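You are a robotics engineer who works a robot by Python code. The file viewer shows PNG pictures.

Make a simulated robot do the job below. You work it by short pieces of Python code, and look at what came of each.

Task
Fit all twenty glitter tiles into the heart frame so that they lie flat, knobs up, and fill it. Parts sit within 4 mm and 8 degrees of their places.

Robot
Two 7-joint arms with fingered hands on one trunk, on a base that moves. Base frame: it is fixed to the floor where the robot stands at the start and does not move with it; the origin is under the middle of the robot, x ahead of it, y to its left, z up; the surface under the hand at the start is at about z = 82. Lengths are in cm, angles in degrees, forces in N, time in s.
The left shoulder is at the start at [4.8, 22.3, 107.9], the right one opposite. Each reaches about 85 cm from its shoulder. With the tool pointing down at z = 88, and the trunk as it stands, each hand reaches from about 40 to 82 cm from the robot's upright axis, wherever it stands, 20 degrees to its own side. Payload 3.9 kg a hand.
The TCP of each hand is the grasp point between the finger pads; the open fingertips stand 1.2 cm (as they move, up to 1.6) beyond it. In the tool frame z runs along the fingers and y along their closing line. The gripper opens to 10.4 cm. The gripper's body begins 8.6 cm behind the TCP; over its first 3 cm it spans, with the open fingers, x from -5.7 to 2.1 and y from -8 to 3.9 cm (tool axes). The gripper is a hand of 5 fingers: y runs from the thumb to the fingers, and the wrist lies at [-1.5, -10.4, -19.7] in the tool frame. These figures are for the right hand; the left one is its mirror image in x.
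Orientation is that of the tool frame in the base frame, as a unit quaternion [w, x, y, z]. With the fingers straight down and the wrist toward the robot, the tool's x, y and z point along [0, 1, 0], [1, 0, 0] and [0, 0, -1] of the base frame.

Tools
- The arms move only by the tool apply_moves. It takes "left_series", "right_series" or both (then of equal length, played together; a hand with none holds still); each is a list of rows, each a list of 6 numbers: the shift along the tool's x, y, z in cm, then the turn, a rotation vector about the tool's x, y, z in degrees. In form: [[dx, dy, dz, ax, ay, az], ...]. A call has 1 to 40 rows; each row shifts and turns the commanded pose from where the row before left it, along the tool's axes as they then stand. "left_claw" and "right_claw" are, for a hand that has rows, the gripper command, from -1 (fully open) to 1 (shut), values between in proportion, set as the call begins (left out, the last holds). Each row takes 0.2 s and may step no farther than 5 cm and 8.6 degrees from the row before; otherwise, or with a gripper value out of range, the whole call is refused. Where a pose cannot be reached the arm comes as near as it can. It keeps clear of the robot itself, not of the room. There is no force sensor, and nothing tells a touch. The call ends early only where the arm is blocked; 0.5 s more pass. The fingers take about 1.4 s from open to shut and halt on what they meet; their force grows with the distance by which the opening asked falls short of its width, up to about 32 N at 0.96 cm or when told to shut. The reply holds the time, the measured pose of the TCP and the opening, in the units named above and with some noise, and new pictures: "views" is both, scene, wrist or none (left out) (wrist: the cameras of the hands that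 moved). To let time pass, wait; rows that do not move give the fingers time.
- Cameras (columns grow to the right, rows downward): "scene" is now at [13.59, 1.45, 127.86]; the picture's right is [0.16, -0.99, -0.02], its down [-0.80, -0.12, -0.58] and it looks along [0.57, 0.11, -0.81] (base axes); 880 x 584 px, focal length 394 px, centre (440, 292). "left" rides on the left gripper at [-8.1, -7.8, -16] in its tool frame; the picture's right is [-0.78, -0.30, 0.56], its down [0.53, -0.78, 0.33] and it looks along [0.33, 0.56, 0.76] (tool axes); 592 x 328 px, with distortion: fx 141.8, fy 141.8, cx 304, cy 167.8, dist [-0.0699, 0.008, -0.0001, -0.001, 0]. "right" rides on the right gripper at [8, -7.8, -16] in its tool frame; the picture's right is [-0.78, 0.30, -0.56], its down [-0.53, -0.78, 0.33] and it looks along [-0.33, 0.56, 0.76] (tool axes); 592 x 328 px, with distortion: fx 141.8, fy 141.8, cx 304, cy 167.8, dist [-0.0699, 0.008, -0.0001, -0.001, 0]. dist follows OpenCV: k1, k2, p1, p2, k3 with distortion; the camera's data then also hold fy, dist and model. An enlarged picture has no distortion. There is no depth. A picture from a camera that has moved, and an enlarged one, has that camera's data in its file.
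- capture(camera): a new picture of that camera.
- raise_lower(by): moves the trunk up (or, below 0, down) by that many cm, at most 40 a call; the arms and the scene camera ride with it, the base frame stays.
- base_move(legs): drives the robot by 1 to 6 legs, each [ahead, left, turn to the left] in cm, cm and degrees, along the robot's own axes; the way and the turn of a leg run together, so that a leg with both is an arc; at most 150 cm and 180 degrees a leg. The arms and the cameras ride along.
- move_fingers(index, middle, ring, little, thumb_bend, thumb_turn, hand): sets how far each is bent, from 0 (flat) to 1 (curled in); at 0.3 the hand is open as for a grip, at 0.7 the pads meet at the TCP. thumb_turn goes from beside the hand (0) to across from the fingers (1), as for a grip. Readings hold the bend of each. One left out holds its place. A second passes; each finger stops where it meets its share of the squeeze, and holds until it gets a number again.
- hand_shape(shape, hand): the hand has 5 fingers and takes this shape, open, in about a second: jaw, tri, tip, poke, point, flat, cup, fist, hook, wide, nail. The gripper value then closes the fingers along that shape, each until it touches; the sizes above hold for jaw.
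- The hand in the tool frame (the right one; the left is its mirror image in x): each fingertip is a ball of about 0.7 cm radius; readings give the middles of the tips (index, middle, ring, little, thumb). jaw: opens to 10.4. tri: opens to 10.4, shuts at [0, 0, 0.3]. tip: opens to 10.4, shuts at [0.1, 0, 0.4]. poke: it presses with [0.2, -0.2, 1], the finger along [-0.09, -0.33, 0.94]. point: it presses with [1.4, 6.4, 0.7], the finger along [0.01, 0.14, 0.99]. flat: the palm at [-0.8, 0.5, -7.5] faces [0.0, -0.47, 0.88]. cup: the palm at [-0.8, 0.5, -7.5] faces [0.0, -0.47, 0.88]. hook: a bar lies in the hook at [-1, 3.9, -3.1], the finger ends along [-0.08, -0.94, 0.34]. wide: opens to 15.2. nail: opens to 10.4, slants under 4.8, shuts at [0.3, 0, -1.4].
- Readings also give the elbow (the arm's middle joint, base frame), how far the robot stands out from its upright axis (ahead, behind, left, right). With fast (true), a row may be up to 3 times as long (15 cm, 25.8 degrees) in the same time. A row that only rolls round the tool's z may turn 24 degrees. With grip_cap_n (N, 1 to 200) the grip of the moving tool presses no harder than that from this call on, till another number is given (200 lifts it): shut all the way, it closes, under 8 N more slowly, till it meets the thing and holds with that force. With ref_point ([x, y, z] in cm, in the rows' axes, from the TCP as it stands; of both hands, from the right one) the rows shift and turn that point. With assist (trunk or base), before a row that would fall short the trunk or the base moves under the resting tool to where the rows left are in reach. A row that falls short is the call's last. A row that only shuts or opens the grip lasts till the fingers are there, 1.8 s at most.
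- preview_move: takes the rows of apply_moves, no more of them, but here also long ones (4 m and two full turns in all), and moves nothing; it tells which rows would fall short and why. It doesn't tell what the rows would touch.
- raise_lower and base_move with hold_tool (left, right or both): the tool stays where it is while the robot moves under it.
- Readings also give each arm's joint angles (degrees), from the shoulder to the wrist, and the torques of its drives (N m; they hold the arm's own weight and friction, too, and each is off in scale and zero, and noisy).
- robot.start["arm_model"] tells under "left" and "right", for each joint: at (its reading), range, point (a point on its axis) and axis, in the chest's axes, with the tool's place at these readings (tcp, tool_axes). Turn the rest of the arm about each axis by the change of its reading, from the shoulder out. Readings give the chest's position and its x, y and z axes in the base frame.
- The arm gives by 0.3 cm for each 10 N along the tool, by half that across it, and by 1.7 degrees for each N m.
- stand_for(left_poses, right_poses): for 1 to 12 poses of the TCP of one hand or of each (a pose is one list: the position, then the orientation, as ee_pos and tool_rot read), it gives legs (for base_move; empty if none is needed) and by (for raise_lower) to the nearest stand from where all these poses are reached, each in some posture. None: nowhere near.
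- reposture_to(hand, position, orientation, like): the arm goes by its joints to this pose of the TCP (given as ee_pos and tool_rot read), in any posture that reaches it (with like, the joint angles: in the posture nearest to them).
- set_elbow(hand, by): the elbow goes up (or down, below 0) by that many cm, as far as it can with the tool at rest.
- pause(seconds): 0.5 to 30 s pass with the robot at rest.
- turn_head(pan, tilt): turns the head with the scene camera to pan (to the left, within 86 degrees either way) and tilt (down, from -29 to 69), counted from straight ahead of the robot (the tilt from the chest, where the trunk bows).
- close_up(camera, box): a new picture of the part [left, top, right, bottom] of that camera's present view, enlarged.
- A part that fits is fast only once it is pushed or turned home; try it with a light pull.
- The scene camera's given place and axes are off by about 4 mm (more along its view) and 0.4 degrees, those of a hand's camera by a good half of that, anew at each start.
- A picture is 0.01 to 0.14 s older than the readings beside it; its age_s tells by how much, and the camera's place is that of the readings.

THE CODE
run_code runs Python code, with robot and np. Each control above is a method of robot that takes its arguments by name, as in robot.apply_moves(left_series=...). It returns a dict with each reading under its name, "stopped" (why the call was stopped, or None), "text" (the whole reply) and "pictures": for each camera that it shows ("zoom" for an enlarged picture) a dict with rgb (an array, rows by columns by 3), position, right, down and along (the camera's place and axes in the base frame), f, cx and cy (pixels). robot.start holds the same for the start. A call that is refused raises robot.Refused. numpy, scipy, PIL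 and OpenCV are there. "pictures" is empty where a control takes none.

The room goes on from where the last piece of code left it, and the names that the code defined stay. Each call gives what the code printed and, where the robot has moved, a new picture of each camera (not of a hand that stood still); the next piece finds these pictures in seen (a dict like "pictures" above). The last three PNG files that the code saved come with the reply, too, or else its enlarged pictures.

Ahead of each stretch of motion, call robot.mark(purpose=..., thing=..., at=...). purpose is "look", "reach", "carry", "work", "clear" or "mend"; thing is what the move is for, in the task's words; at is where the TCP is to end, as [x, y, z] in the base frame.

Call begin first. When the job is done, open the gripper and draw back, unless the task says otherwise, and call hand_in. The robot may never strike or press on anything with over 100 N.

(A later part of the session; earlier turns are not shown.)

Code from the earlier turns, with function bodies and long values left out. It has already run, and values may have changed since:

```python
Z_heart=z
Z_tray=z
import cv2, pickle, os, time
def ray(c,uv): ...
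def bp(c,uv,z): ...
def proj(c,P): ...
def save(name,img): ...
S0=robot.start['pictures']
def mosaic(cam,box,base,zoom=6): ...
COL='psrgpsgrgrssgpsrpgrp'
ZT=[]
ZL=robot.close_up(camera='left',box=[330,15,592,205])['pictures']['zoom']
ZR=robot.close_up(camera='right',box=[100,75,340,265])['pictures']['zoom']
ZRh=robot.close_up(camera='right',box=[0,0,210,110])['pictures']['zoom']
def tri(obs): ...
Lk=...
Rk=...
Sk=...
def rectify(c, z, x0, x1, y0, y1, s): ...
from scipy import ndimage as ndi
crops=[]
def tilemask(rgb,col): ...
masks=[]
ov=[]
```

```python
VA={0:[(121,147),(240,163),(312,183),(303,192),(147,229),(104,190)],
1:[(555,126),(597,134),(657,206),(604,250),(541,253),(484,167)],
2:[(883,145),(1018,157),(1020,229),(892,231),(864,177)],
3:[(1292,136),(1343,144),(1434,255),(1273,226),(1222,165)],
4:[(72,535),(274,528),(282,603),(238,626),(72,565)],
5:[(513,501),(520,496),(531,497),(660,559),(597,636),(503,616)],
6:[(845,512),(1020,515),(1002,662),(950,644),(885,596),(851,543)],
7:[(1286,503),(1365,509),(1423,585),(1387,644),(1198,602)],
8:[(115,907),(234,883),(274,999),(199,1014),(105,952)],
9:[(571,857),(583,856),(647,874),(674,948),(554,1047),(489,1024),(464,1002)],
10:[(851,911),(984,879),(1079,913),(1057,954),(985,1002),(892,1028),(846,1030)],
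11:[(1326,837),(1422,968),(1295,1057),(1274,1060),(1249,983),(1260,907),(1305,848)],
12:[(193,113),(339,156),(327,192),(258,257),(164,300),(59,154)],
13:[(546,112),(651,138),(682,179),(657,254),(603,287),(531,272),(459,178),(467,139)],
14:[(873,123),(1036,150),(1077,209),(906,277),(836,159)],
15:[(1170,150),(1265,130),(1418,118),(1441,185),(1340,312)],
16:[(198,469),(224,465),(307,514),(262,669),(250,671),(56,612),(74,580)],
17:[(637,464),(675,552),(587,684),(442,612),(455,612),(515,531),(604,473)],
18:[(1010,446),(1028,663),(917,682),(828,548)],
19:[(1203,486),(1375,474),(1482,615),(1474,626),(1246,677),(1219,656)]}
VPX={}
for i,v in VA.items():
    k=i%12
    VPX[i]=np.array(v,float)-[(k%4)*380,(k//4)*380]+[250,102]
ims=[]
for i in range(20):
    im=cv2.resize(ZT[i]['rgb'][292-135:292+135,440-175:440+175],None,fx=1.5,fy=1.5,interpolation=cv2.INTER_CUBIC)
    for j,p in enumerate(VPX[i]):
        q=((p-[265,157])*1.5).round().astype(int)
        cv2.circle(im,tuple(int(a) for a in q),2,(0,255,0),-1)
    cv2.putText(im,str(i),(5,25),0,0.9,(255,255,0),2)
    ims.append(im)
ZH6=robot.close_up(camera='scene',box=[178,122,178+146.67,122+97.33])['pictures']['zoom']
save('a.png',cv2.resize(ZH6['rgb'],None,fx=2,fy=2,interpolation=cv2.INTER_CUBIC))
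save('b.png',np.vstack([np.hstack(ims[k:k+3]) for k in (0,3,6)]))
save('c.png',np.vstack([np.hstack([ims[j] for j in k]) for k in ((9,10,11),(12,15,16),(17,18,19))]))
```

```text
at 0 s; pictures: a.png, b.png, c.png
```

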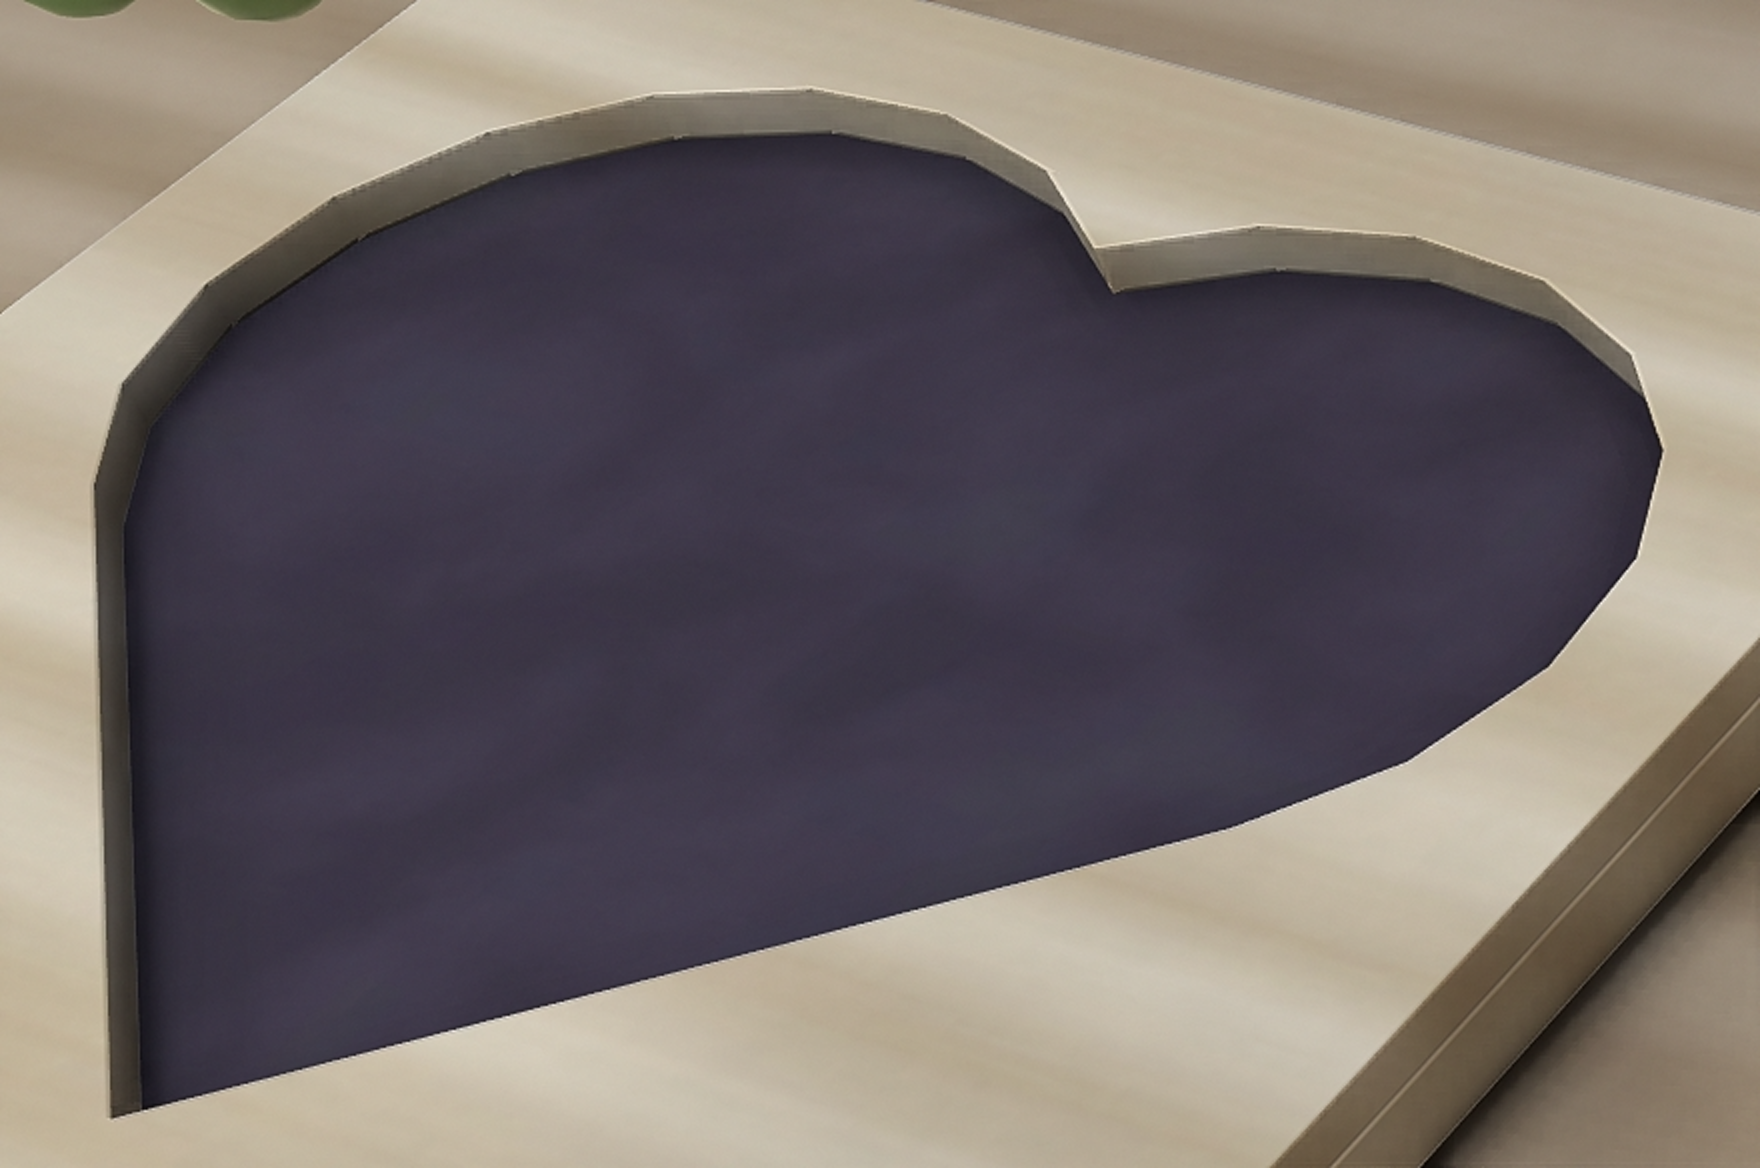

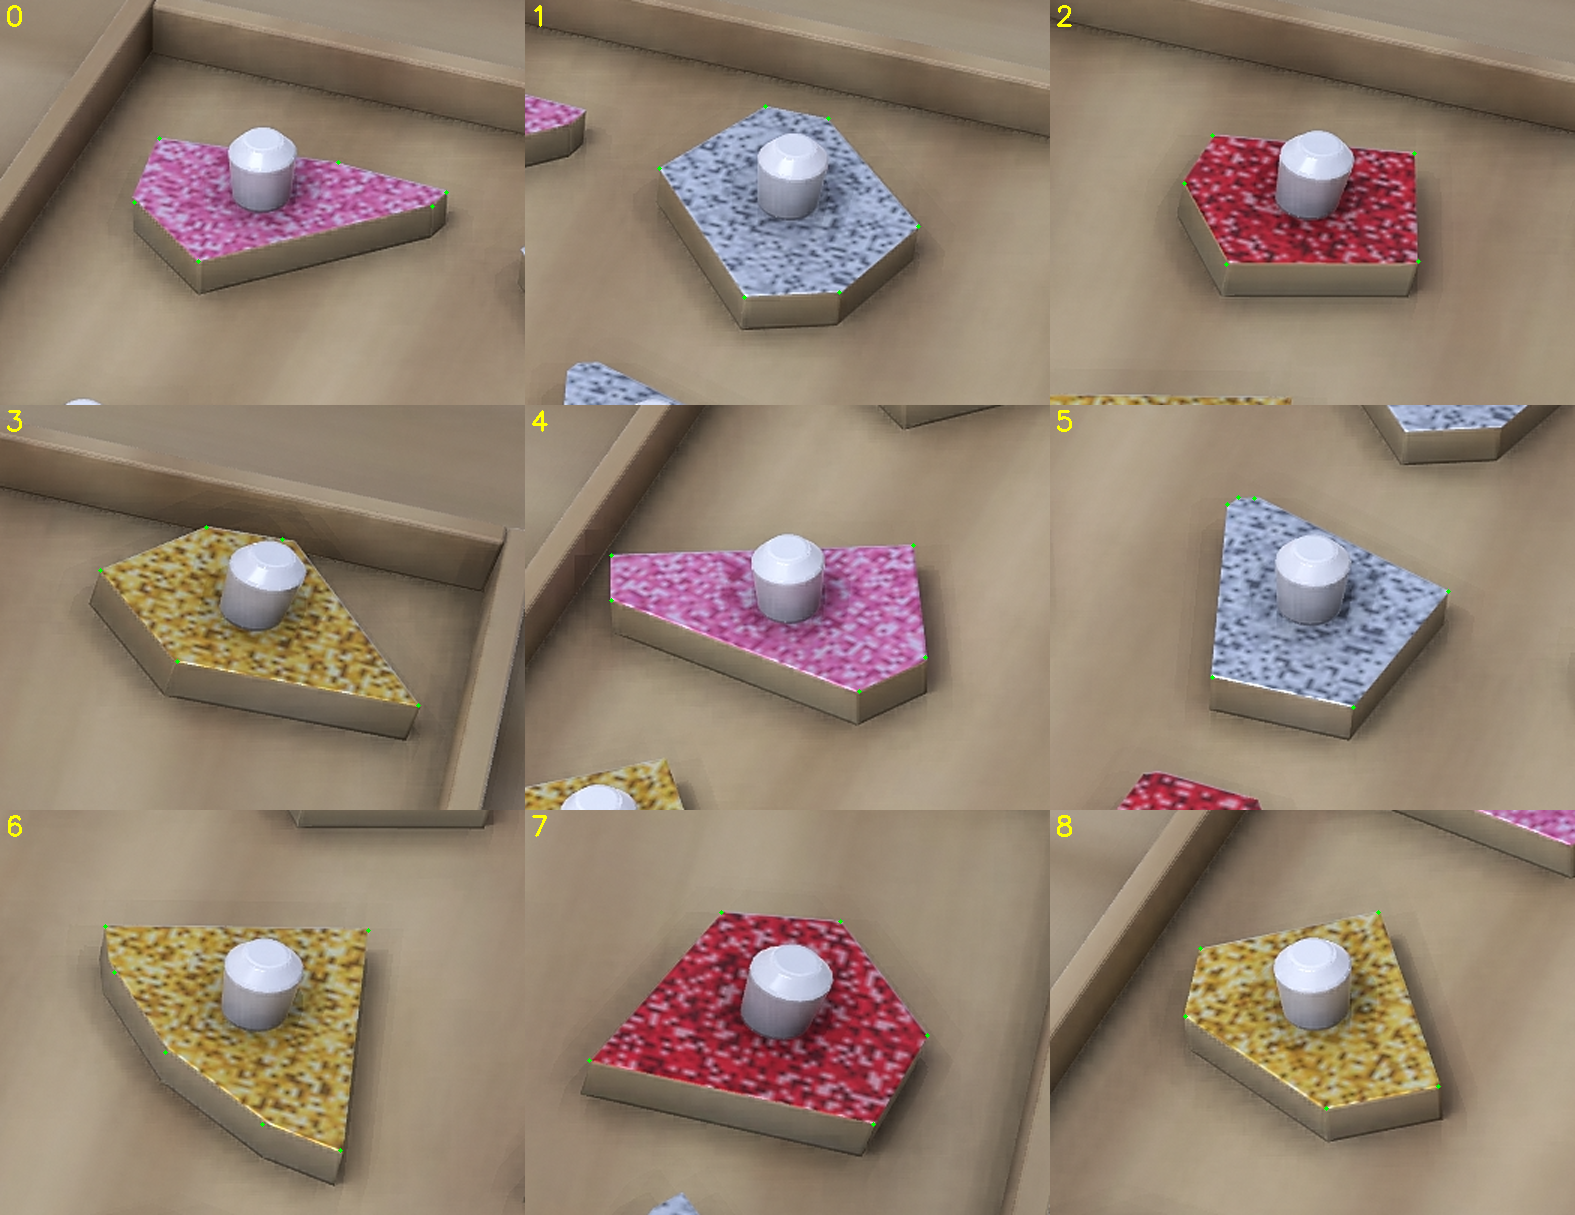

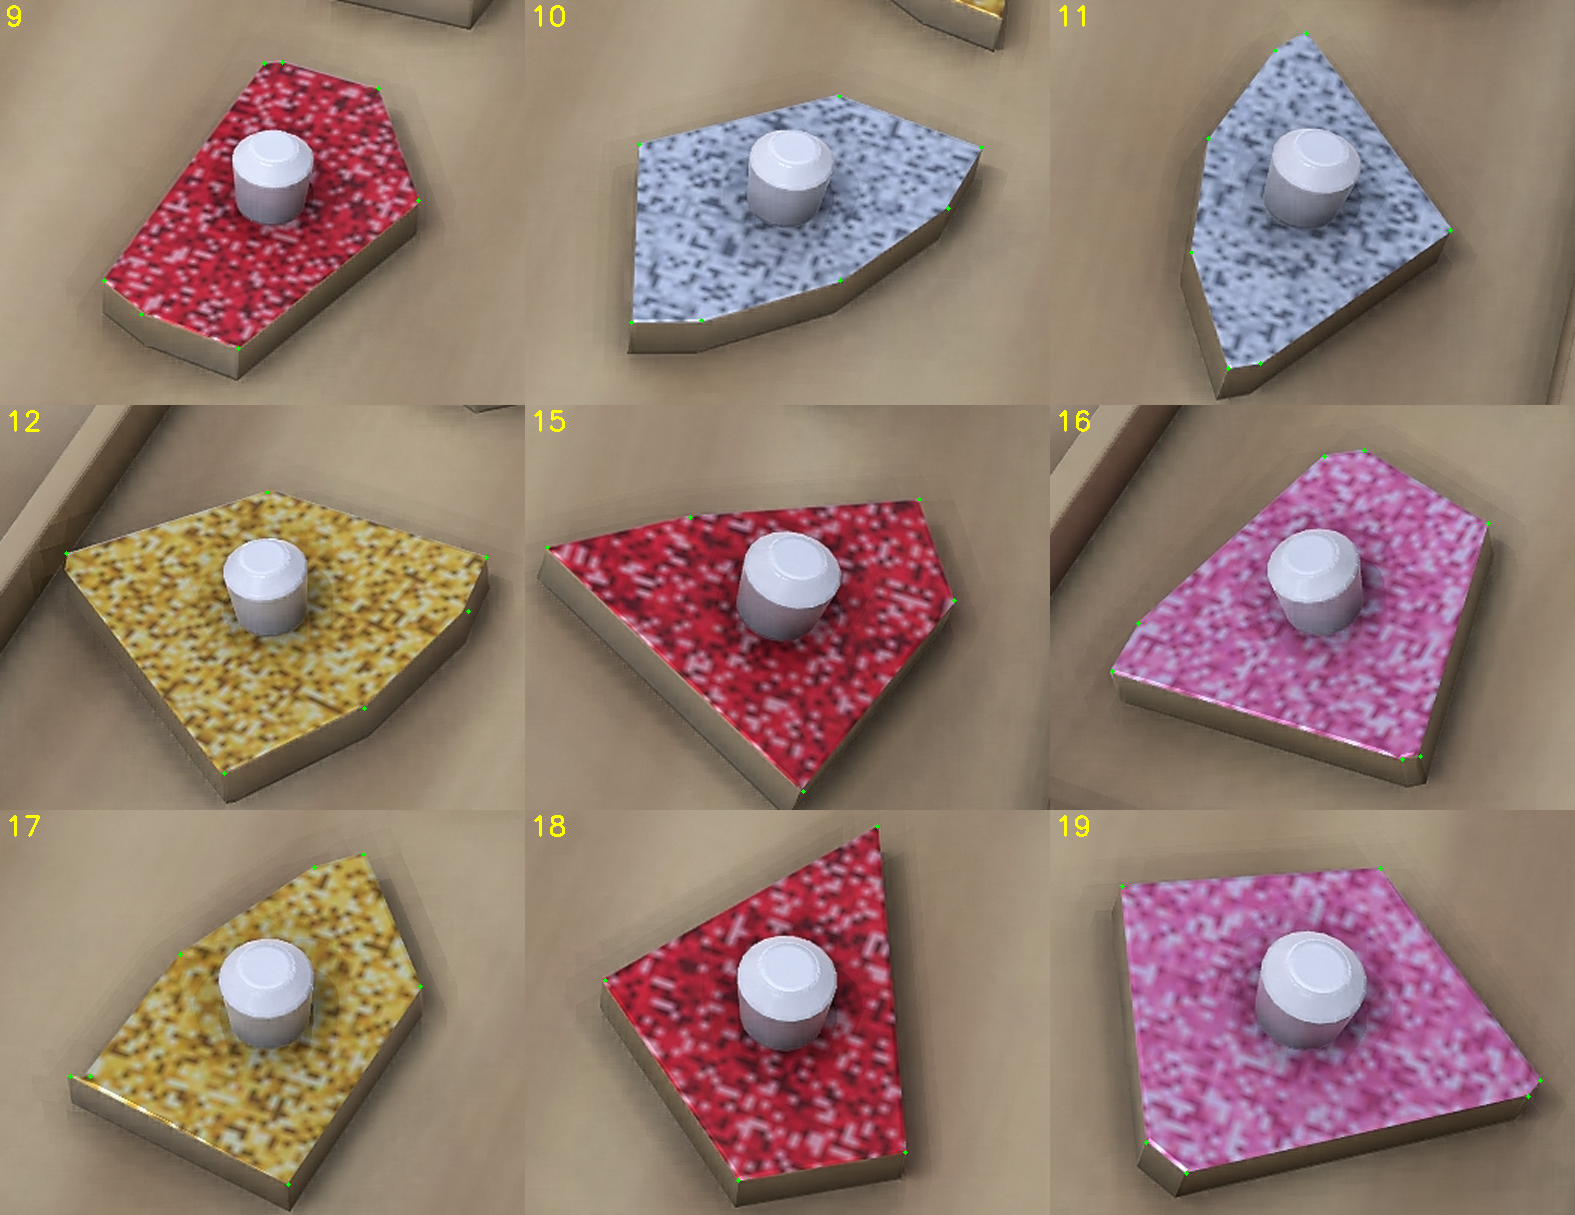

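```python
VPX[3][1]=(461,247.5)
HPX=np.array([(110,1118),(94,485),(121,384),(205,286),(333,198),(486,132),(652,94),(811,88),(947,113),(1048,170),(1096,247),(1260,225),(1417,236),(1546,280),(1632,354),(1663,450),(1637,558),(1549,666),(1407,762),(1230,827)],float)/2
def area(P): return 0.5*np.sum(P[:,0]*np.roll(P[:,1],-1)-P[:,1]*np.roll(P[:,0],-1))
def cent(P):
    c=P[:,0]*np.roll(P[:,1],-1)-P[:,1]*np.roll(P[:,0],-1)
    return ((P+np.roll(P,-1,0))*c[:,None]).sum(0)/(3*c.sum())
def ccw(P): return P if area(P)>0 else P[::-1].copy()
def elen(P): return np.linalg.norm(np.roll(P,-1,0)-P,axis=1)
def angs(P):
    a=np.roll(P,1,0)-P;b=np.roll(P,-1,0)-P
    return np.degrees(np.arctan2(b[:,0]*a[:,1]-b[:,1]*a[:,0],(a*b).sum(1)))%360
np.set_printoptions(precision=2,suppress=True,linewidth=160)
H0=ccw(bp(ZH6,HPX,84.2)[:,:2])
print(area(H0),H0,elen(H0),angs(H0))
T0={i:ccw(bp(ZT[i],VPX[i],83.7)[:,:2]) for i in range(20)}
print(sum(area(T0[i]) for i in T0), sum(elen(T0[i]).sum() for i in T0))
for i in T0: print(i,COL[i],round(area(T0[i]),1),cent(T0[i]),elen(T0[i]),angs(T0[i]).round())
# heights from vertical edges
def hgt(c,top,bot,ztop):
    P=bp(c,top,ztop)[0]; zs=np.linspace(0,3,601)
    e=np.linalg.norm(proj(c,P-np.c_[0*zs,0*zs,zs])-bot,axis=1); return zs[e.argmin()],e.min()
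print('pocket',hgt(ZH6,(1096/2,247/2),(1114/2,293/2),84.2),hgt(ZH6,(811/2,88/2),(835/2,132/2),84.2))
print('frame',hgt(Z_heart,(483,519),(502,549),84.2))
print('tile',hgt(ZT[2],(892-760+250,231+102),(890-760+250,252+102),83.7),hgt(ZT[14],(906-760+250,277+102),(903-760+250,296+102),83.7))
F=bp(Z_heart,[(483,519),(816,157),(384,48),(5,348)],84.2)[:,:2];print(F,elen(F),angs(ccw(F)))
F=bp(Z_tray,[(124,374),(633,561),(738,94),(378,18)],84.2)[:,:2];print(F,elen(F),angs(ccw(F)))
```

```text
393.2591460514669 [[60.93 37.4 ]
 [62.61 35.43]
 [64.92 34.17]
 [67.47 33.75]
 [70.   34.26]
 [72.23 35.56]
 [73.88 37.57]
 [74.73 40.03]
 [74.68 42.64]
 [73.77 45.01]
 [75.65 46.65]
 [76.95 48.97]
 [77.33 51.53]
 [76.82 54.08]
 [75.45 56.3 ]
 [73.4  57.88]
 [70.91 58.72]
 [68.36 58.7 ]
 [65.96 57.76]
 [53.22 50.16]] [ 2.59  2.63  2.58  2.58  2.58  2.6   2.6   2.61  2.54  2.5   2.66  2.58  2.6   2.61  2.59  2.63  2.55  2.58 14.83 14.9 ] [170.76 159.09 160.55 159.51 161.03 159.62 159.53 159.98 160.16 249.83 160.19 159.37 160.32 159.49 159.43 160.84 160.99 159.2  170.41  89.71]
368.8327786272988 345.1296415314632
0 p 15.6 [77.82  8.99] [2.4  5.15 0.55 2.45 3.83 2.31] [133. 103. 144.  83. 168.  89.]
1 s 20.4 [75.95  0.89] [4.42 1.86 2.72 3.9  1.33 3.09] [113. 105. 134. 117. 131. 120.]
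2 r 15.3 [73.96 -7.52] [2.54 3.68 3.36 3.95 1.69] [142. 100.  99.  91. 107.]
3 g 17.1 [ 73.87 -16.12] [2.91 4.42 5.09 1.69 2.67] [102. 125.  59. 120. 134.]
4 p 18.2 [68.7  11.24] [5.54 1.59 3.37 5.93 1.37] [122. 112. 125.  91.  90.]
5 s 16.7 [67.41  2.89] [2.69 3.77 4.48 0.32 0.31 4.99] [103. 103.  97. 150. 125. 142.]
6 g 19.3 [65.49 -5.22] [2.26 2.42 1.46 6.01 4.85 1.3 ] [164. 159. 157.  74.  79.  87.]
7 r 19.6 [ 63.64 -13.38] [4.85 2.6  3.09 2.09 4.88] [ 71. 104. 130. 114. 121.]
8 g 15.6 [61.24 13.47] [3.6  2.06 4.79 3.4  1.82] [127. 122.  91.  88. 111.]
9 r 22.0 [58.89  4.9 ] [1.01 1.83 4.79 2.88 1.85 0.33 6.17] [113. 155. 106. 126. 124. 151. 125.]
10 s 20.9 [57.   -3.24] [1.14 2.54 2.59 1.62 2.6  3.72 4.12] [ 80. 163. 161. 157.  91. 134. 114.]
11 s 17.6 [ 55.11 -11.37] [2.5  2.59 2.42 0.52 4.54 4.67 0.71] [159. 159. 160.  84. 152. 109.  76.]
12 g 26.0 [52.8  15.04] [5.8  2.61 2.7  1.27 4.16 3.64] [ 81.  91. 159. 155. 100. 135.]
13 p 20.9 [50.38  6.89] [1.28 3.43 1.76 1.63 2.43 1.52 2.74 2.14] [122. 141. 136. 128. 143. 136. 137. 137.]
14 s 15.2 [48.48 -1.24] [3.72 4.55 1.92 3.9  1.45] [117.  87.  92. 126. 118.]
15 r 17.8 [46.56 -9.39] [4.44 1.9  3.58 2.32 5.38] [ 75. 135.  89. 171.  69.]
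16 p 20.4 [43.73 17.  ] [0.95 4.91 0.27 4.42 2.59 0.62 4.12] [160.  92. 149. 110. 117. 134. 139.]
17 g 16.0 [42.02  8.57] [2.56 2.5  0.29 3.75 3.93 2.61 0.8 ] [159. 159. 240.  29.  89. 131.  91.]
18 r 15.4 [39.93  0.77] [3.7  2.38 5.45 4.89] [ 94. 108. 101.  57.]
19 p 18.8 [38.01 -7.37] [0.67 4.89 0.32 3.67 3.68 3.92] [131. 123. 144. 113. 112.  97.]
pocket (np.float64(0.8150000000000001), np.float64(0.5850658934909261)) (np.float64(0.8200000000000001), np.float64(1.7127438179835406))
frame (np.float64(2.06), np.float64(0.4672883084063375))
tile (np.float64(0.72), np.float64(2.7832726134273793)) (np.float64(0.755), np.float64(0.270983341358666))
[[47.13 36.03]
 [74.75 29.21]
 [81.95 58.6 ]
 [54.22 64.5 ]] [28.45 30.26 28.36 29.34] [89.89 89.9  88.24 91.97]
[[ 39.38  23.15]
 [ 31.39 -10.56]
 [ 76.46 -21.47]
 [ 84.19  12.35]] [34.64 46.37 34.69 46.1 ] [89.79 90.27 89.28 90.66]
at 0 s; pictures: none, as the robot has not moved
```

```python
def R2(a): c,s=np.cos(a),np.sin(a); return np.array([[c,-s],[s,c]])
def offset(P,d):
    E=np.roll(P,-1,0)-P;E/=np.linalg.norm(E,axis=1)[:,None]
    N=np.c_[E[:,1],-E[:,0]]
    Np=np.roll(N,1,0)
    return P+d*(N+Np)/(1+(N*Np).sum(1))[:,None]
def kabsch(A,B):
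    a=A.mean(0);b=B.mean(0);M=(A-a).T@(B-b)
    th=np.arctan2(M[0,1]-M[1,0],M[0,0]+M[1,1]);return th,b-R2(th)@a
def sdist(P,Q):
    # signed distance of points Q to polygon P (negative inside)
    A=P;E=np.roll(P,-1,0)-P
    D=Q[:,None]-A[None]
    t=np.clip((D*E).sum(2)/(E*E).sum(1),0,1)
    d=np.linalg.norm(D-t[...,None]*E,axis=2).min(1)
    B=np.roll(P,-1,0)
    c=((A[None,:,1]>Q[:,None,1])!=(B[None,:,1]>Q[:,None,1]))&(Q[:,None,0]<E[None,:,0]*(Q[:,None,1]-A[None,:,1])/(E[None,:,1]+1e-12)+A[None,:,0])
    return np.where(c.sum(1)%2==1,-d,d)
def samp(P,st=0.25):
    out=[]
    for a,b in zip(P,np.roll(P,-1,0)):
        n=max(1,int(round(np.linalg.norm(b-a)/st)))
        out.append(a+(b-a)*((np.arange(n)+.5)/n)[:,None])
    return np.vstack(out)
C0={i:cent(T0[i]) for i in T0}
L0={i:T0[i]-C0[i] for i in T0}
X0={i:offset(L0[i],0.07) for i in T0}
SP={i:np.vstack([samp(X0[i],0.3),X0[i],0.5*X0[i],[[0,0]]]) for i in T0}
NS={i:len(samp(X0[i],0.3)) for i in T0}
def place(P,pose): return P@R2(pose[0]).T+pose[1]
def free_sd(placed,Q):
    d=-sdist(H0,Q)
    for j,p in placed.items():
        if np.linalg.norm(p[1]-Q.mean(0))<9: d=np.minimum(d,sdist(place(X0[j],p),Q))
    return d
def candidates(placed):
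    fe=[]
    for j,p in placed.items():
        P=place(X0[j],p)
        for a,b in zip(P,np.roll(P,-1,0)):
            l=np.linalg.norm(b-a)
            if l<1.2: continue
            n=np.array([b[1]-a[1],a[0]-b[0]])/l
            if free_sd(placed,np.array([(a+b)/2+0.5*n]))[0]>0.15: fe.append((a,b,l))
    out=[]
    for i in T0:
        if i in placed: continue
        P=X0[i];L=elen(P)
        for k in range(len(P)):
            for a,b,l in fe:
                if abs(l-L[k])>0.35: continue
                pose=kabsch(np.array([P[k],P[(k+1)%len(P)]]),np.array([b,a]))
                d=free_sd(placed,place(SP[i],pose))
                if d.min()<-0.35: continue
                m=(np.abs(d[:NS[i]])<0.2)
                out.append((m.sum()*0.3,m.mean(),d.min(),i,pose))
    return sorted(out,key=lambda t:-t[1])
from scipy.optimize import least_squares
def refine(placed,i,pose):
    Q=SP[i][:NS[i]]
    for it in range(2):
        m=np.abs(free_sd(placed,place(Q,pose)))<0.2
        r=least_squares(lambda x:np.r_[free_sd(placed,place(Q[m],(x[0],x[1:]))),0.1*(x[1:]-pose[1])],np.r_[pose[0],pose[1]],loss='soft_l1',f_scale=0.05)
        pose=(r.x[0],r.x[1:])
    return pose
placed={17:kabsch(X0[17][:3],H0[7:10])}
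while len(placed)<20:
    c=candidates(placed)
    if not c: print('stuck');break
    print([(t[3],round(t[1],2),round(t[2],2)) for t in c[:5]])
    placed[c[0][3]]=refine(placed,c[0][3],c[0][4])
RGB={'p':(230,110,190),'s':(170,180,210),'r':(210,40,60),'g':(220,180,60)}
def drawsol(placed,H,L,name,s=40):
    im=np.full((1150,1150,3),255,np.uint8);c=cent(H)
    f=lambda P:np.c_[575-(P[:,1]-c[1])*s,520-(P[:,0]-c[0])*s]
    cv2.fillPoly(im,[(f(H)*16).round().astype(np.int32)],(40,30,50),cv2.LINE_AA,4)
    for i,p in placed.items():
        cv2.fillPoly(im,[(f(place(L[i],p))*16).round().astype(np.int32)],RGB[COL[i]],cv2.LINE_AA,4)
        q=f(np.array([p[1]]))[0]
        cv2.putText(im,str(i),(int(q[0])-12,int(q[1])+8),0,0.8,(0,0,0),2)
    save(name,im)
drawsol(placed,H0,L0,'a.png')
```

```text
[(10, np.float64(0.59), np.float64(-0.0)), (16, np.float64(0.31), np.float64(-0.0)), (2, np.float64(0.3), np.float64(-0.0)), (2, np.float64(0.3), np.float64(-0.0)), (2, np.float64(0.28), np.float64(-0.0))]
[(12, np.float64(0.54), np.float64(-0.13)), (2, np.float64(0.5), np.float64(-0.16)), (5, np.float64(0.5), np.float64(-0.05)), (2, np.float64(0.48), np.float64(-0.33)), (19, np.float64(0.47), np.float64(-0.0))]
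[(19, np.float64(0.69), np.float64(-0.02)), (19, np.float64(0.69), np.float64(-0.0)), (19, np.float64(0.68), np.float64(-0.0)), (5, np.float64(0.59), np.float64(-0.05)), (2, np.float64(0.56), np.float64(-0.16))]
[(6, np.float64(0.5), np.float64(-0.19)), (16, np.float64(0.34), np.float64(-0.0)), (8, np.float64(0.34), np.float64(-0.0)), (14, np.float64(0.33), np.float64(-0.0)), (18, np.float64(0.33), np.float64(-0.0))]
[(3, np.float64(0.45), np.float64(-0.15)), (9, np.float64(0.44), np.float64(-0.16)), (7, np.float64(0.41), np.float64(-0.0)), (5, np.float64(0.36), np.float64(-0.05)), (5, np.float64(0.36), np.float64(-0.03))]
[(16, np.float64(0.34), np.float64(-0.0)), (14, np.float64(0.33), np.float64(-0.0)), (0, np.float64(0.32), np.float64(-0.21)), (5, np.float64(0.3), np.float64(-0.0)), (2, np.float64(0.3), np.float64(-0.0))]
[(14, np.float64(0.46), np.float64(-0.3)), (7, np.float64(0.41), np.float64(-0.33)), (0, np.float64(0.38), np.float64(-0.18)), (1, np.float64(0.36), np.float64(-0.0)), (14, np.float64(0.33), np.float64(-0.0))]
[(0, np.float64(0.38), np.float64(-0.18)), (1, np.float64(0.36), np.float64(-0.0)), (2, np.float64(0.31), np.float64(-0.01)), (2, np.float64(0.31), np.float64(-0.13)), (1, np.float64(0.31), np.float64(-0.07))]
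[(15, np.float64(0.49), np.float64(-0.07)), (15, np.float64(0.39), np.float64(-0.14)), (9, np.float64(0.38), np.float64(-0.18)), (5, np.float64(0.34), np.float64(-0.25)), (2, np.float64(0.31), np.float64(-0.0))]
[(9, np.float64(0.38), np.float64(-0.18)), (5, np.float64(0.34), np.float64(-0.25)), (2, np.float64(0.31), np.float64(-0.0)), (11, np.float64(0.31), np.float64(-0.02)), (1, np.float64(0.31), np.float64(-0.0))]
[(18, np.float64(0.37), np.float64(-0.31)), (4, np.float64(0.35), np.float64(-0.0)), (2, np.float64(0.28), np.float64(-0.0)), (8, np.float64(0.26), np.float64(-0.0)), (8, np.float64(0.26), np.float64(-0.0))]
[(4, np.float64(0.35), np.float64(-0.0)), (2, np.float64(0.28), np.float64(-0.0)), (8, np.float64(0.26), np.float64(-0.0)), (8, np.float64(0.26), np.float64(-0.0)), (2, np.float64(0.26), np.float64(-0.0))]
[(2, np.float64(0.28), np.float64(-0.0)), (8, np.float64(0.26), np.float64(-0.0)), (8, np.float64(0.26), np.float64(-0.0)), (2, np.float64(0.26), np.float64(-0.0)), (5, np.float64(0.25), np.float64(-0.0))]
[(8, np.float64(0.32), np.float64(-0.16)), (8, np.float64(0.26), np.float64(-0.01))]
stuck
at 0 s; pictures: a.png
```

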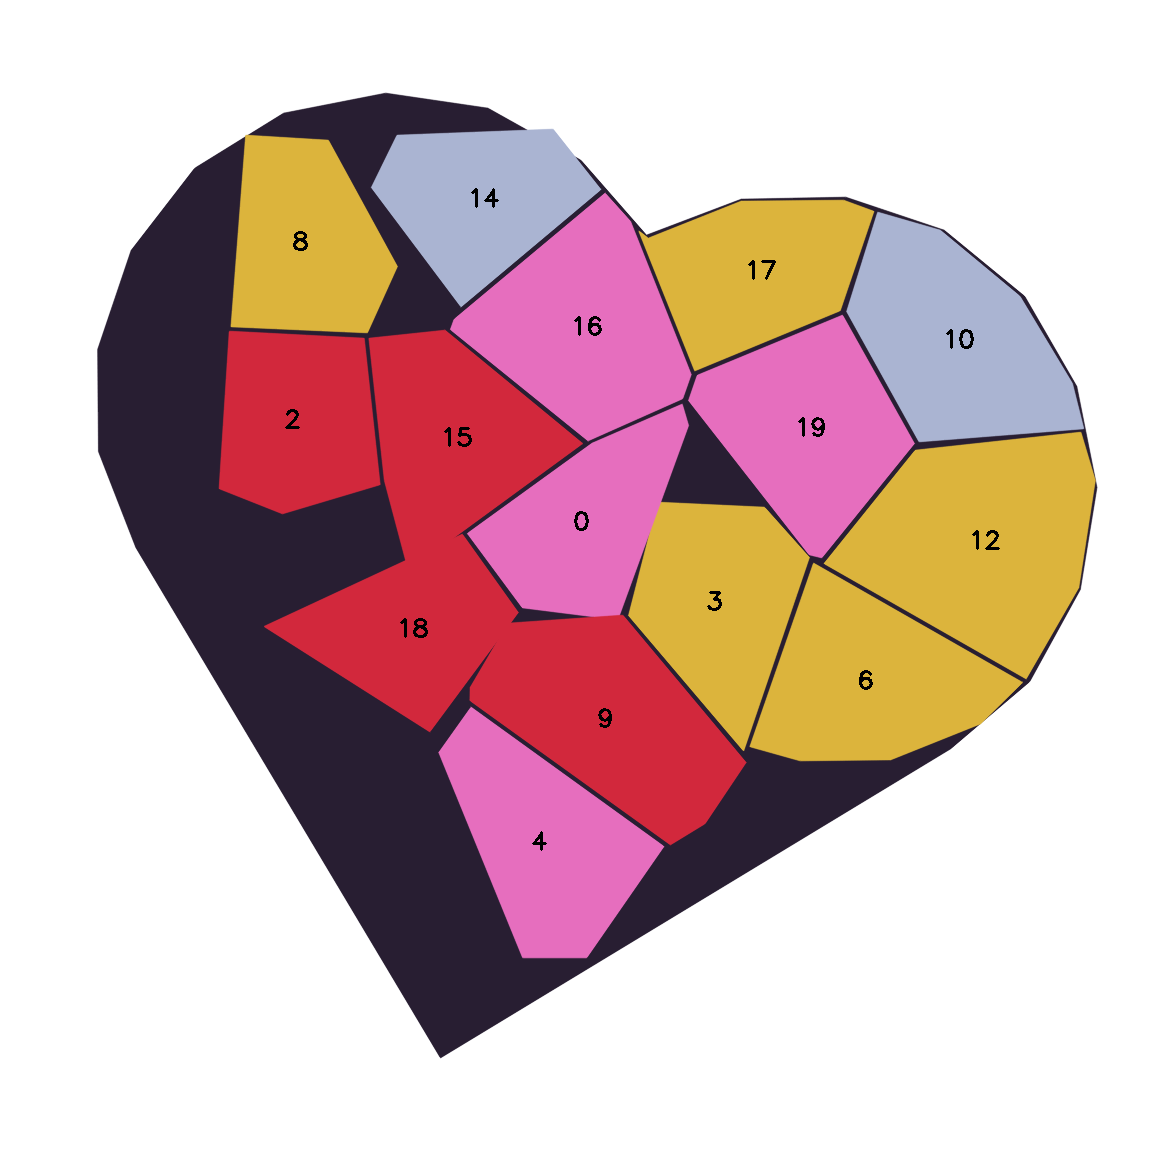

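```python
def nrm(P,st=0.3):
    out=[]
    for a,b in zip(P,np.roll(P,-1,0)):
        l=np.linalg.norm(b-a);n=max(1,int(round(l/st)))
        out+= [[(b[1]-a[1])/l,(a[0]-b[0])/l]]*n
    return np.array(out)
def cands2(placed):
    fe=[]
    polys=[place(X0[j],p) for j,p in placed.items()]+[H0[::-1]]
    for P in polys:
        for a,b in zip(P,np.roll(P,-1,0)):
            l=np.linalg.norm(b-a)
            if l<1.5: continue
            n=np.array([b[1]-a[1],a[0]-b[0]])/l
            q=np.array([a+(b-a)*t+0.4*n for t in (0.2,0.5,0.8)])
            if free_sd(placed,q).max()>0.15: fe.append((a,b,l))
    # raster of free space
    s=20.;lo=H0.min(0)-5;n=int(36*s)
    img=np.zeros((n,n),np.uint8)
    g=lambda P:(((P-lo)*s)*16).round().astype(np.int32)
    cv2.fillPoly(img,[g(H0)],1,8,4)
    for P in polys[:-1]: cv2.fillPoly(img,[g(P)],0,8,4)
    D=(cv2.distanceTransform(img,cv2.DIST_L2,5)-cv2.distanceTransform(1-img,cv2.DIST_L2,5))/s
    def look(Q):
        I=np.clip(((Q-lo)*s).round().astype(int),0,n-1);return D[I[:,1],I[:,0]]
    out=[]
    for i in T0:
        if i in placed: continue
        P=X0[i];L=elen(P)
        for k in range(len(P)):
            if L[k]<1.5: continue
            p,q=P[k],P[(k+1)%len(P)]
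            for a,b,l in fe:
                th=np.arctan2(*(a-b)[::-1])-np.arctan2(*(q-p)[::-1])
                for t in (b-R2(th)@p,a-R2(th)@q):
                    d=look(place(SP[i],(th,t)))
                    if d.min()<-0.32: continue
                    dd=d[:NS[i]]
                    m=np.abs(dd)<0.17
                    if m.mean()<0.3: continue
                    sl=((dd>0.17)&(dd<0.6)).sum()
                    out.append(((m.sum()-max(0,sl-4))/NS[i],i,(th,t)))
    out.sort(key=lambda t:-t[0])
    res=[]
    for o in out:
        if any(o[1]==r[1] and np.linalg.norm(o[2][1]-r[2][1])<0.5 and abs((o[2][0]-r[2][0]+np.pi)%(2*np.pi)-np.pi)<0.15 for r in res): continue
        res.append(o)
        if len(res)>5:break
    return res
sol={k:placed[k] for k in (17,10,12,19,16)}
while len(sol)<20:
    c=cands2(sol)
    if not c: print('stuck');break
    print([(t[1],round(float(t[0]),2)) for t in c[:5]])
    sol[c[0][1]]=refine(sol,c[0][1],c[0][2])
drawsol(sol,H0,L0,'a.png')
```

```text
[(15, 0.66), (6, 0.62), (4, 0.55), (8, 0.53), (2, 0.52)]
[(6, 0.62), (4, 0.55), (8, 0.53), (2, 0.52), (5, 0.48)]
[(4, 0.55), (8, 0.53), (2, 0.52), (9, 0.52), (5, 0.48)]
[(9, 0.52), (5, 0.48), (11, 0.48), (11, 0.48), (14, 0.46)]
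[(11, 0.75), (5, 0.48), (11, 0.48), (14, 0.46), (7, 0.46)]
[(5, 0.48), (3, 0.47), (14, 0.46), (7, 0.46), (0, 0.43)]
[(3, 0.47), (14, 0.46), (0, 0.43), (7, 0.43), (2, 0.41)]
[(0, 0.73), (1, 0.54), (14, 0.46), (18, 0.46), (8, 0.45)]
[(1, 0.54), (14, 0.46), (8, 0.45), (8, 0.45), (7, 0.43)]
[(2, 0.48), (8, 0.47), (14, 0.46), (8, 0.45), (7, 0.43)]
[(8, 0.68), (14, 0.46), (7, 0.43), (18, 0.37), (18, 0.37)]
[(14, 0.46), (7, 0.43), (18, 0.37), (18, 0.33), (18, 0.33)]
[(7, 0.34), (13, 0.32), (18, 0.32), (13, 0.25), (7, 0.13)]
stuck
at 0 s; pictures: a.png
```

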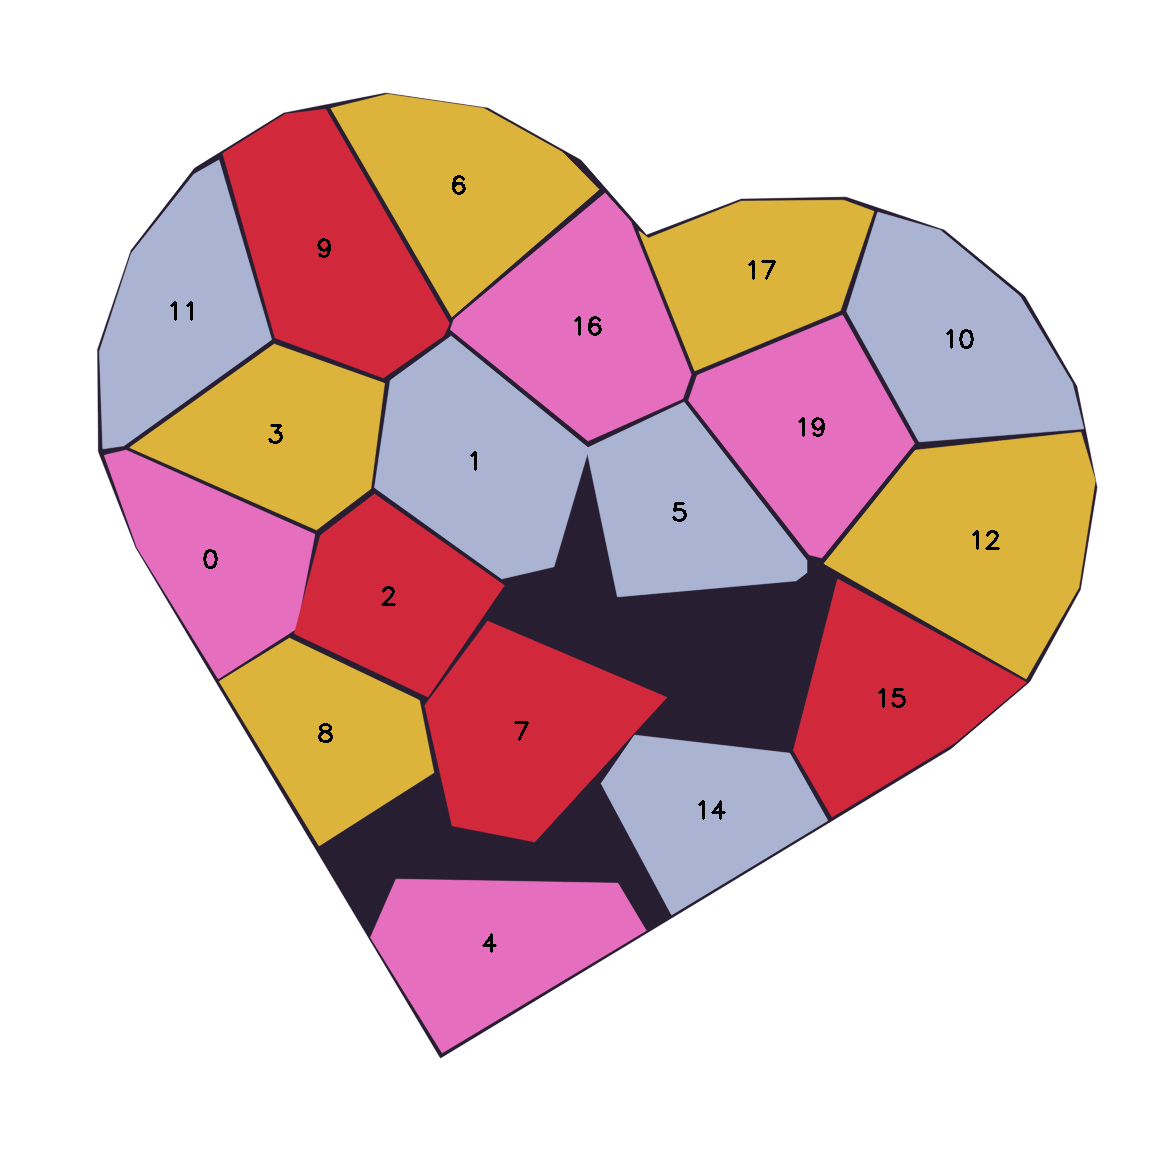

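```python
base={k:sol[k] for k in (17,10,12,19,16,15,6,9,11,3,0,1,2,8)}
best=[]
t0=time.time()
def dfs(s,sc):
    if len(s)==20: best.append((sc,dict(s)));return True
    if time.time()-t0>100: return False
    for c in cands2(s)[:4]:
        s2=dict(s);s2[c[1]]=refine(s,c[1],c[2])
        if dfs(s2,sc+c[0]): return True
    return False
print(dfs(base,0),time.time()-t0)
if best: sol=best[0][1];drawsol(sol,H0,L0,'a.png')
```

```text
True 2.199793577194214
at 0 s; pictures: a.png
```

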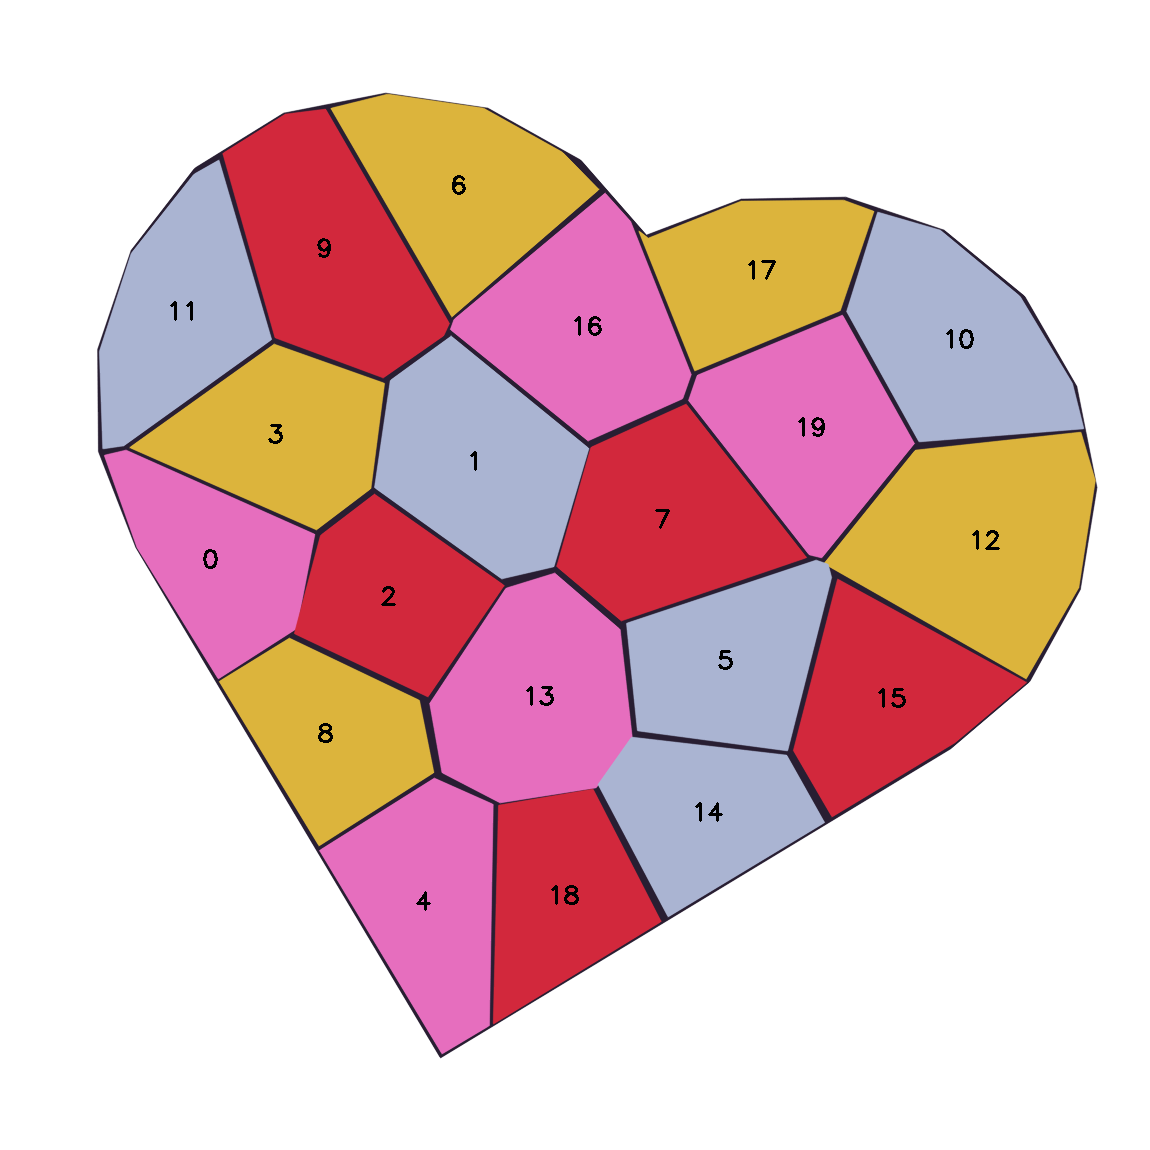

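```python
def wrap(a): return (a+180)%360-180
def build_pairs(sol,L,H):
    # matched edges: (i,k,j,m) ; j=-1 for the rim
    pr=[]
    W={i:place(L[i],sol[i]) for i in sol};W[-1]=H[::-1]
    for i in sol:
        P=W[i]
        for k in range(len(P)):
            a,b=P[k],P[(k+1)%len(P)];l=np.linalg.norm(b-a)
            if l<0.6: continue
            bestm=None
            for j,Q in W.items():
                if j==i: continue
                for m in range(len(Q)):
                    c,d=Q[m],Q[(m+1)%len(Q)];l2=np.linalg.norm(d-c)
                    if (b-a)@(d-c)/l/l2>-0.96: continue
                    e=(d-c)/l2;t=((a+b)/2-c)@e
                    dist=abs(((a+b)/2-c)@np.array([e[1],-e[0]]))
                    if 0<t<l2 and dist<0.4 and (bestm is None or dist<bestm[0]): bestm=(dist,j,m)
            if bestm: pr.append((i,k,bestm[1],bestm[2]))
            else: print('unmatched',i,k,l)
    return pr
def gaps(sol,L,H,pr):
    W={i:place(L[i],sol[i]) for i in sol};W[-1]=H[::-1]
    out=[]
    for i,k,j,m in pr:
        P,Q=W[i],W[j];c,d=Q[m],Q[(m+1)%len(Q)];e=(d-c)/np.linalg.norm(d-c);n=np.array([e[1],-e[0]])
        out.append([(P[k]-c)@n,(P[(k+1)%len(P)]-c)@n])
    return np.array(out)
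PR=build_pairs(sol,L0,H0)
rim=np.array([p[2]==-1 for p in PR])
def unpack(x): return {i:(x[3*i],x[3*i+1:3*i+3]) for i in range(20)}
x0=np.r_[np.concatenate([np.r_[sol[i][0],sol[i][1]] for i in range(20)]),0.1,0.05,1]
def f(x):
    L={i:L0[i]*x[-1] for i in L0}
    return (gaps(unpack(x),L,H0,PR)-np.where(rim,x[-2],x[-3])[:,None]).ravel()
r=least_squares(f,x0,loss='soft_l1',f_scale=0.03)
print('gap, rim gap, scale',r.x[-3:]*[10,10,100],'rms mm',10*np.std(r.fun))
def f2(x): return f(np.r_[x,x[-1]/2,1])
r2=least_squares(f2,x0[:-2],loss='soft_l1',f_scale=0.03);print(r2.x[-1]*10,10*np.std(r2.fun))
sol=unpack(r2.x)
for i in range(20): print(i,COL[i],C0[i],sol[i][1],round(wrap(np.degrees(sol[i][0]))))
drawsol(sol,H0,L0,'a.png')
print(bp(S0['scene'],[(440,507)],25),bp(S0['scene'],[(440,507)],35),bp(S0['scene'],[(694,472),(0,247),(688,148),(175,66)],82.3))
print(bp(S0['scene'],[(543,527),(195,393)],0))
```

```text
gap, rim gap, scale [ 1.07  1.92 99.36] rms mm 0.3107758555149401
1.3858204316126146 0.32453432157212364
0 p [77.82  8.99] [65.74 55.85] 127
1 s [75.95  0.89] [68.12 49.22] -156
2 r [73.96 -7.52] [64.8  51.44] -35
3 g [ 73.87 -16.12] [68.83 54.18] -136
4 p [68.7  11.24] [57.15 50.47] 110
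5 s [67.41  2.89] [63.07 43.  ] -74
6 g [65.49 -5.22] [74.97 49.51] -146
7 r [ 63.64 -13.38] [66.62 44.46] 139
8 g [61.24 13.47] [61.35 52.91] -172
9 r [58.89  4.9 ] [73.46 52.89] -130
10 s [57.   -3.24] [71.1  37.25] 93
11 s [ 55.11 -11.37] [71.97 56.66] -11
12 g [52.8  15.04] [66.02 36.68] 19
13 p [50.38  6.89] [62.31 47.87] -74
14 s [48.48 -1.24] [59.28 43.59] -3
15 r [46.56 -9.39] [62.13 39.11] -163
16 p [43.73 17.  ] [71.43 46.52] -129
17 g [42.02  8.57] [72.87 42.19] -47
18 r [39.93  0.77] [57.29 47.16] 170
19 p [38.01 -7.37] [68.93 40.95] -74
[[25.63  5.59 25.  ]] [[24.46  5.18 35.  ]] [[ 26.45 -22.71  82.3 ]
 [ 43.9   78.52  82.3 ]
 [ 85.27 -33.06  82.3 ]
 [103.71  83.69  82.3 ]]
[[ 28.28 -22.5    0.  ]
 [ 49.16  94.75   0.  ]]
at 0 s; pictures: a.png
```

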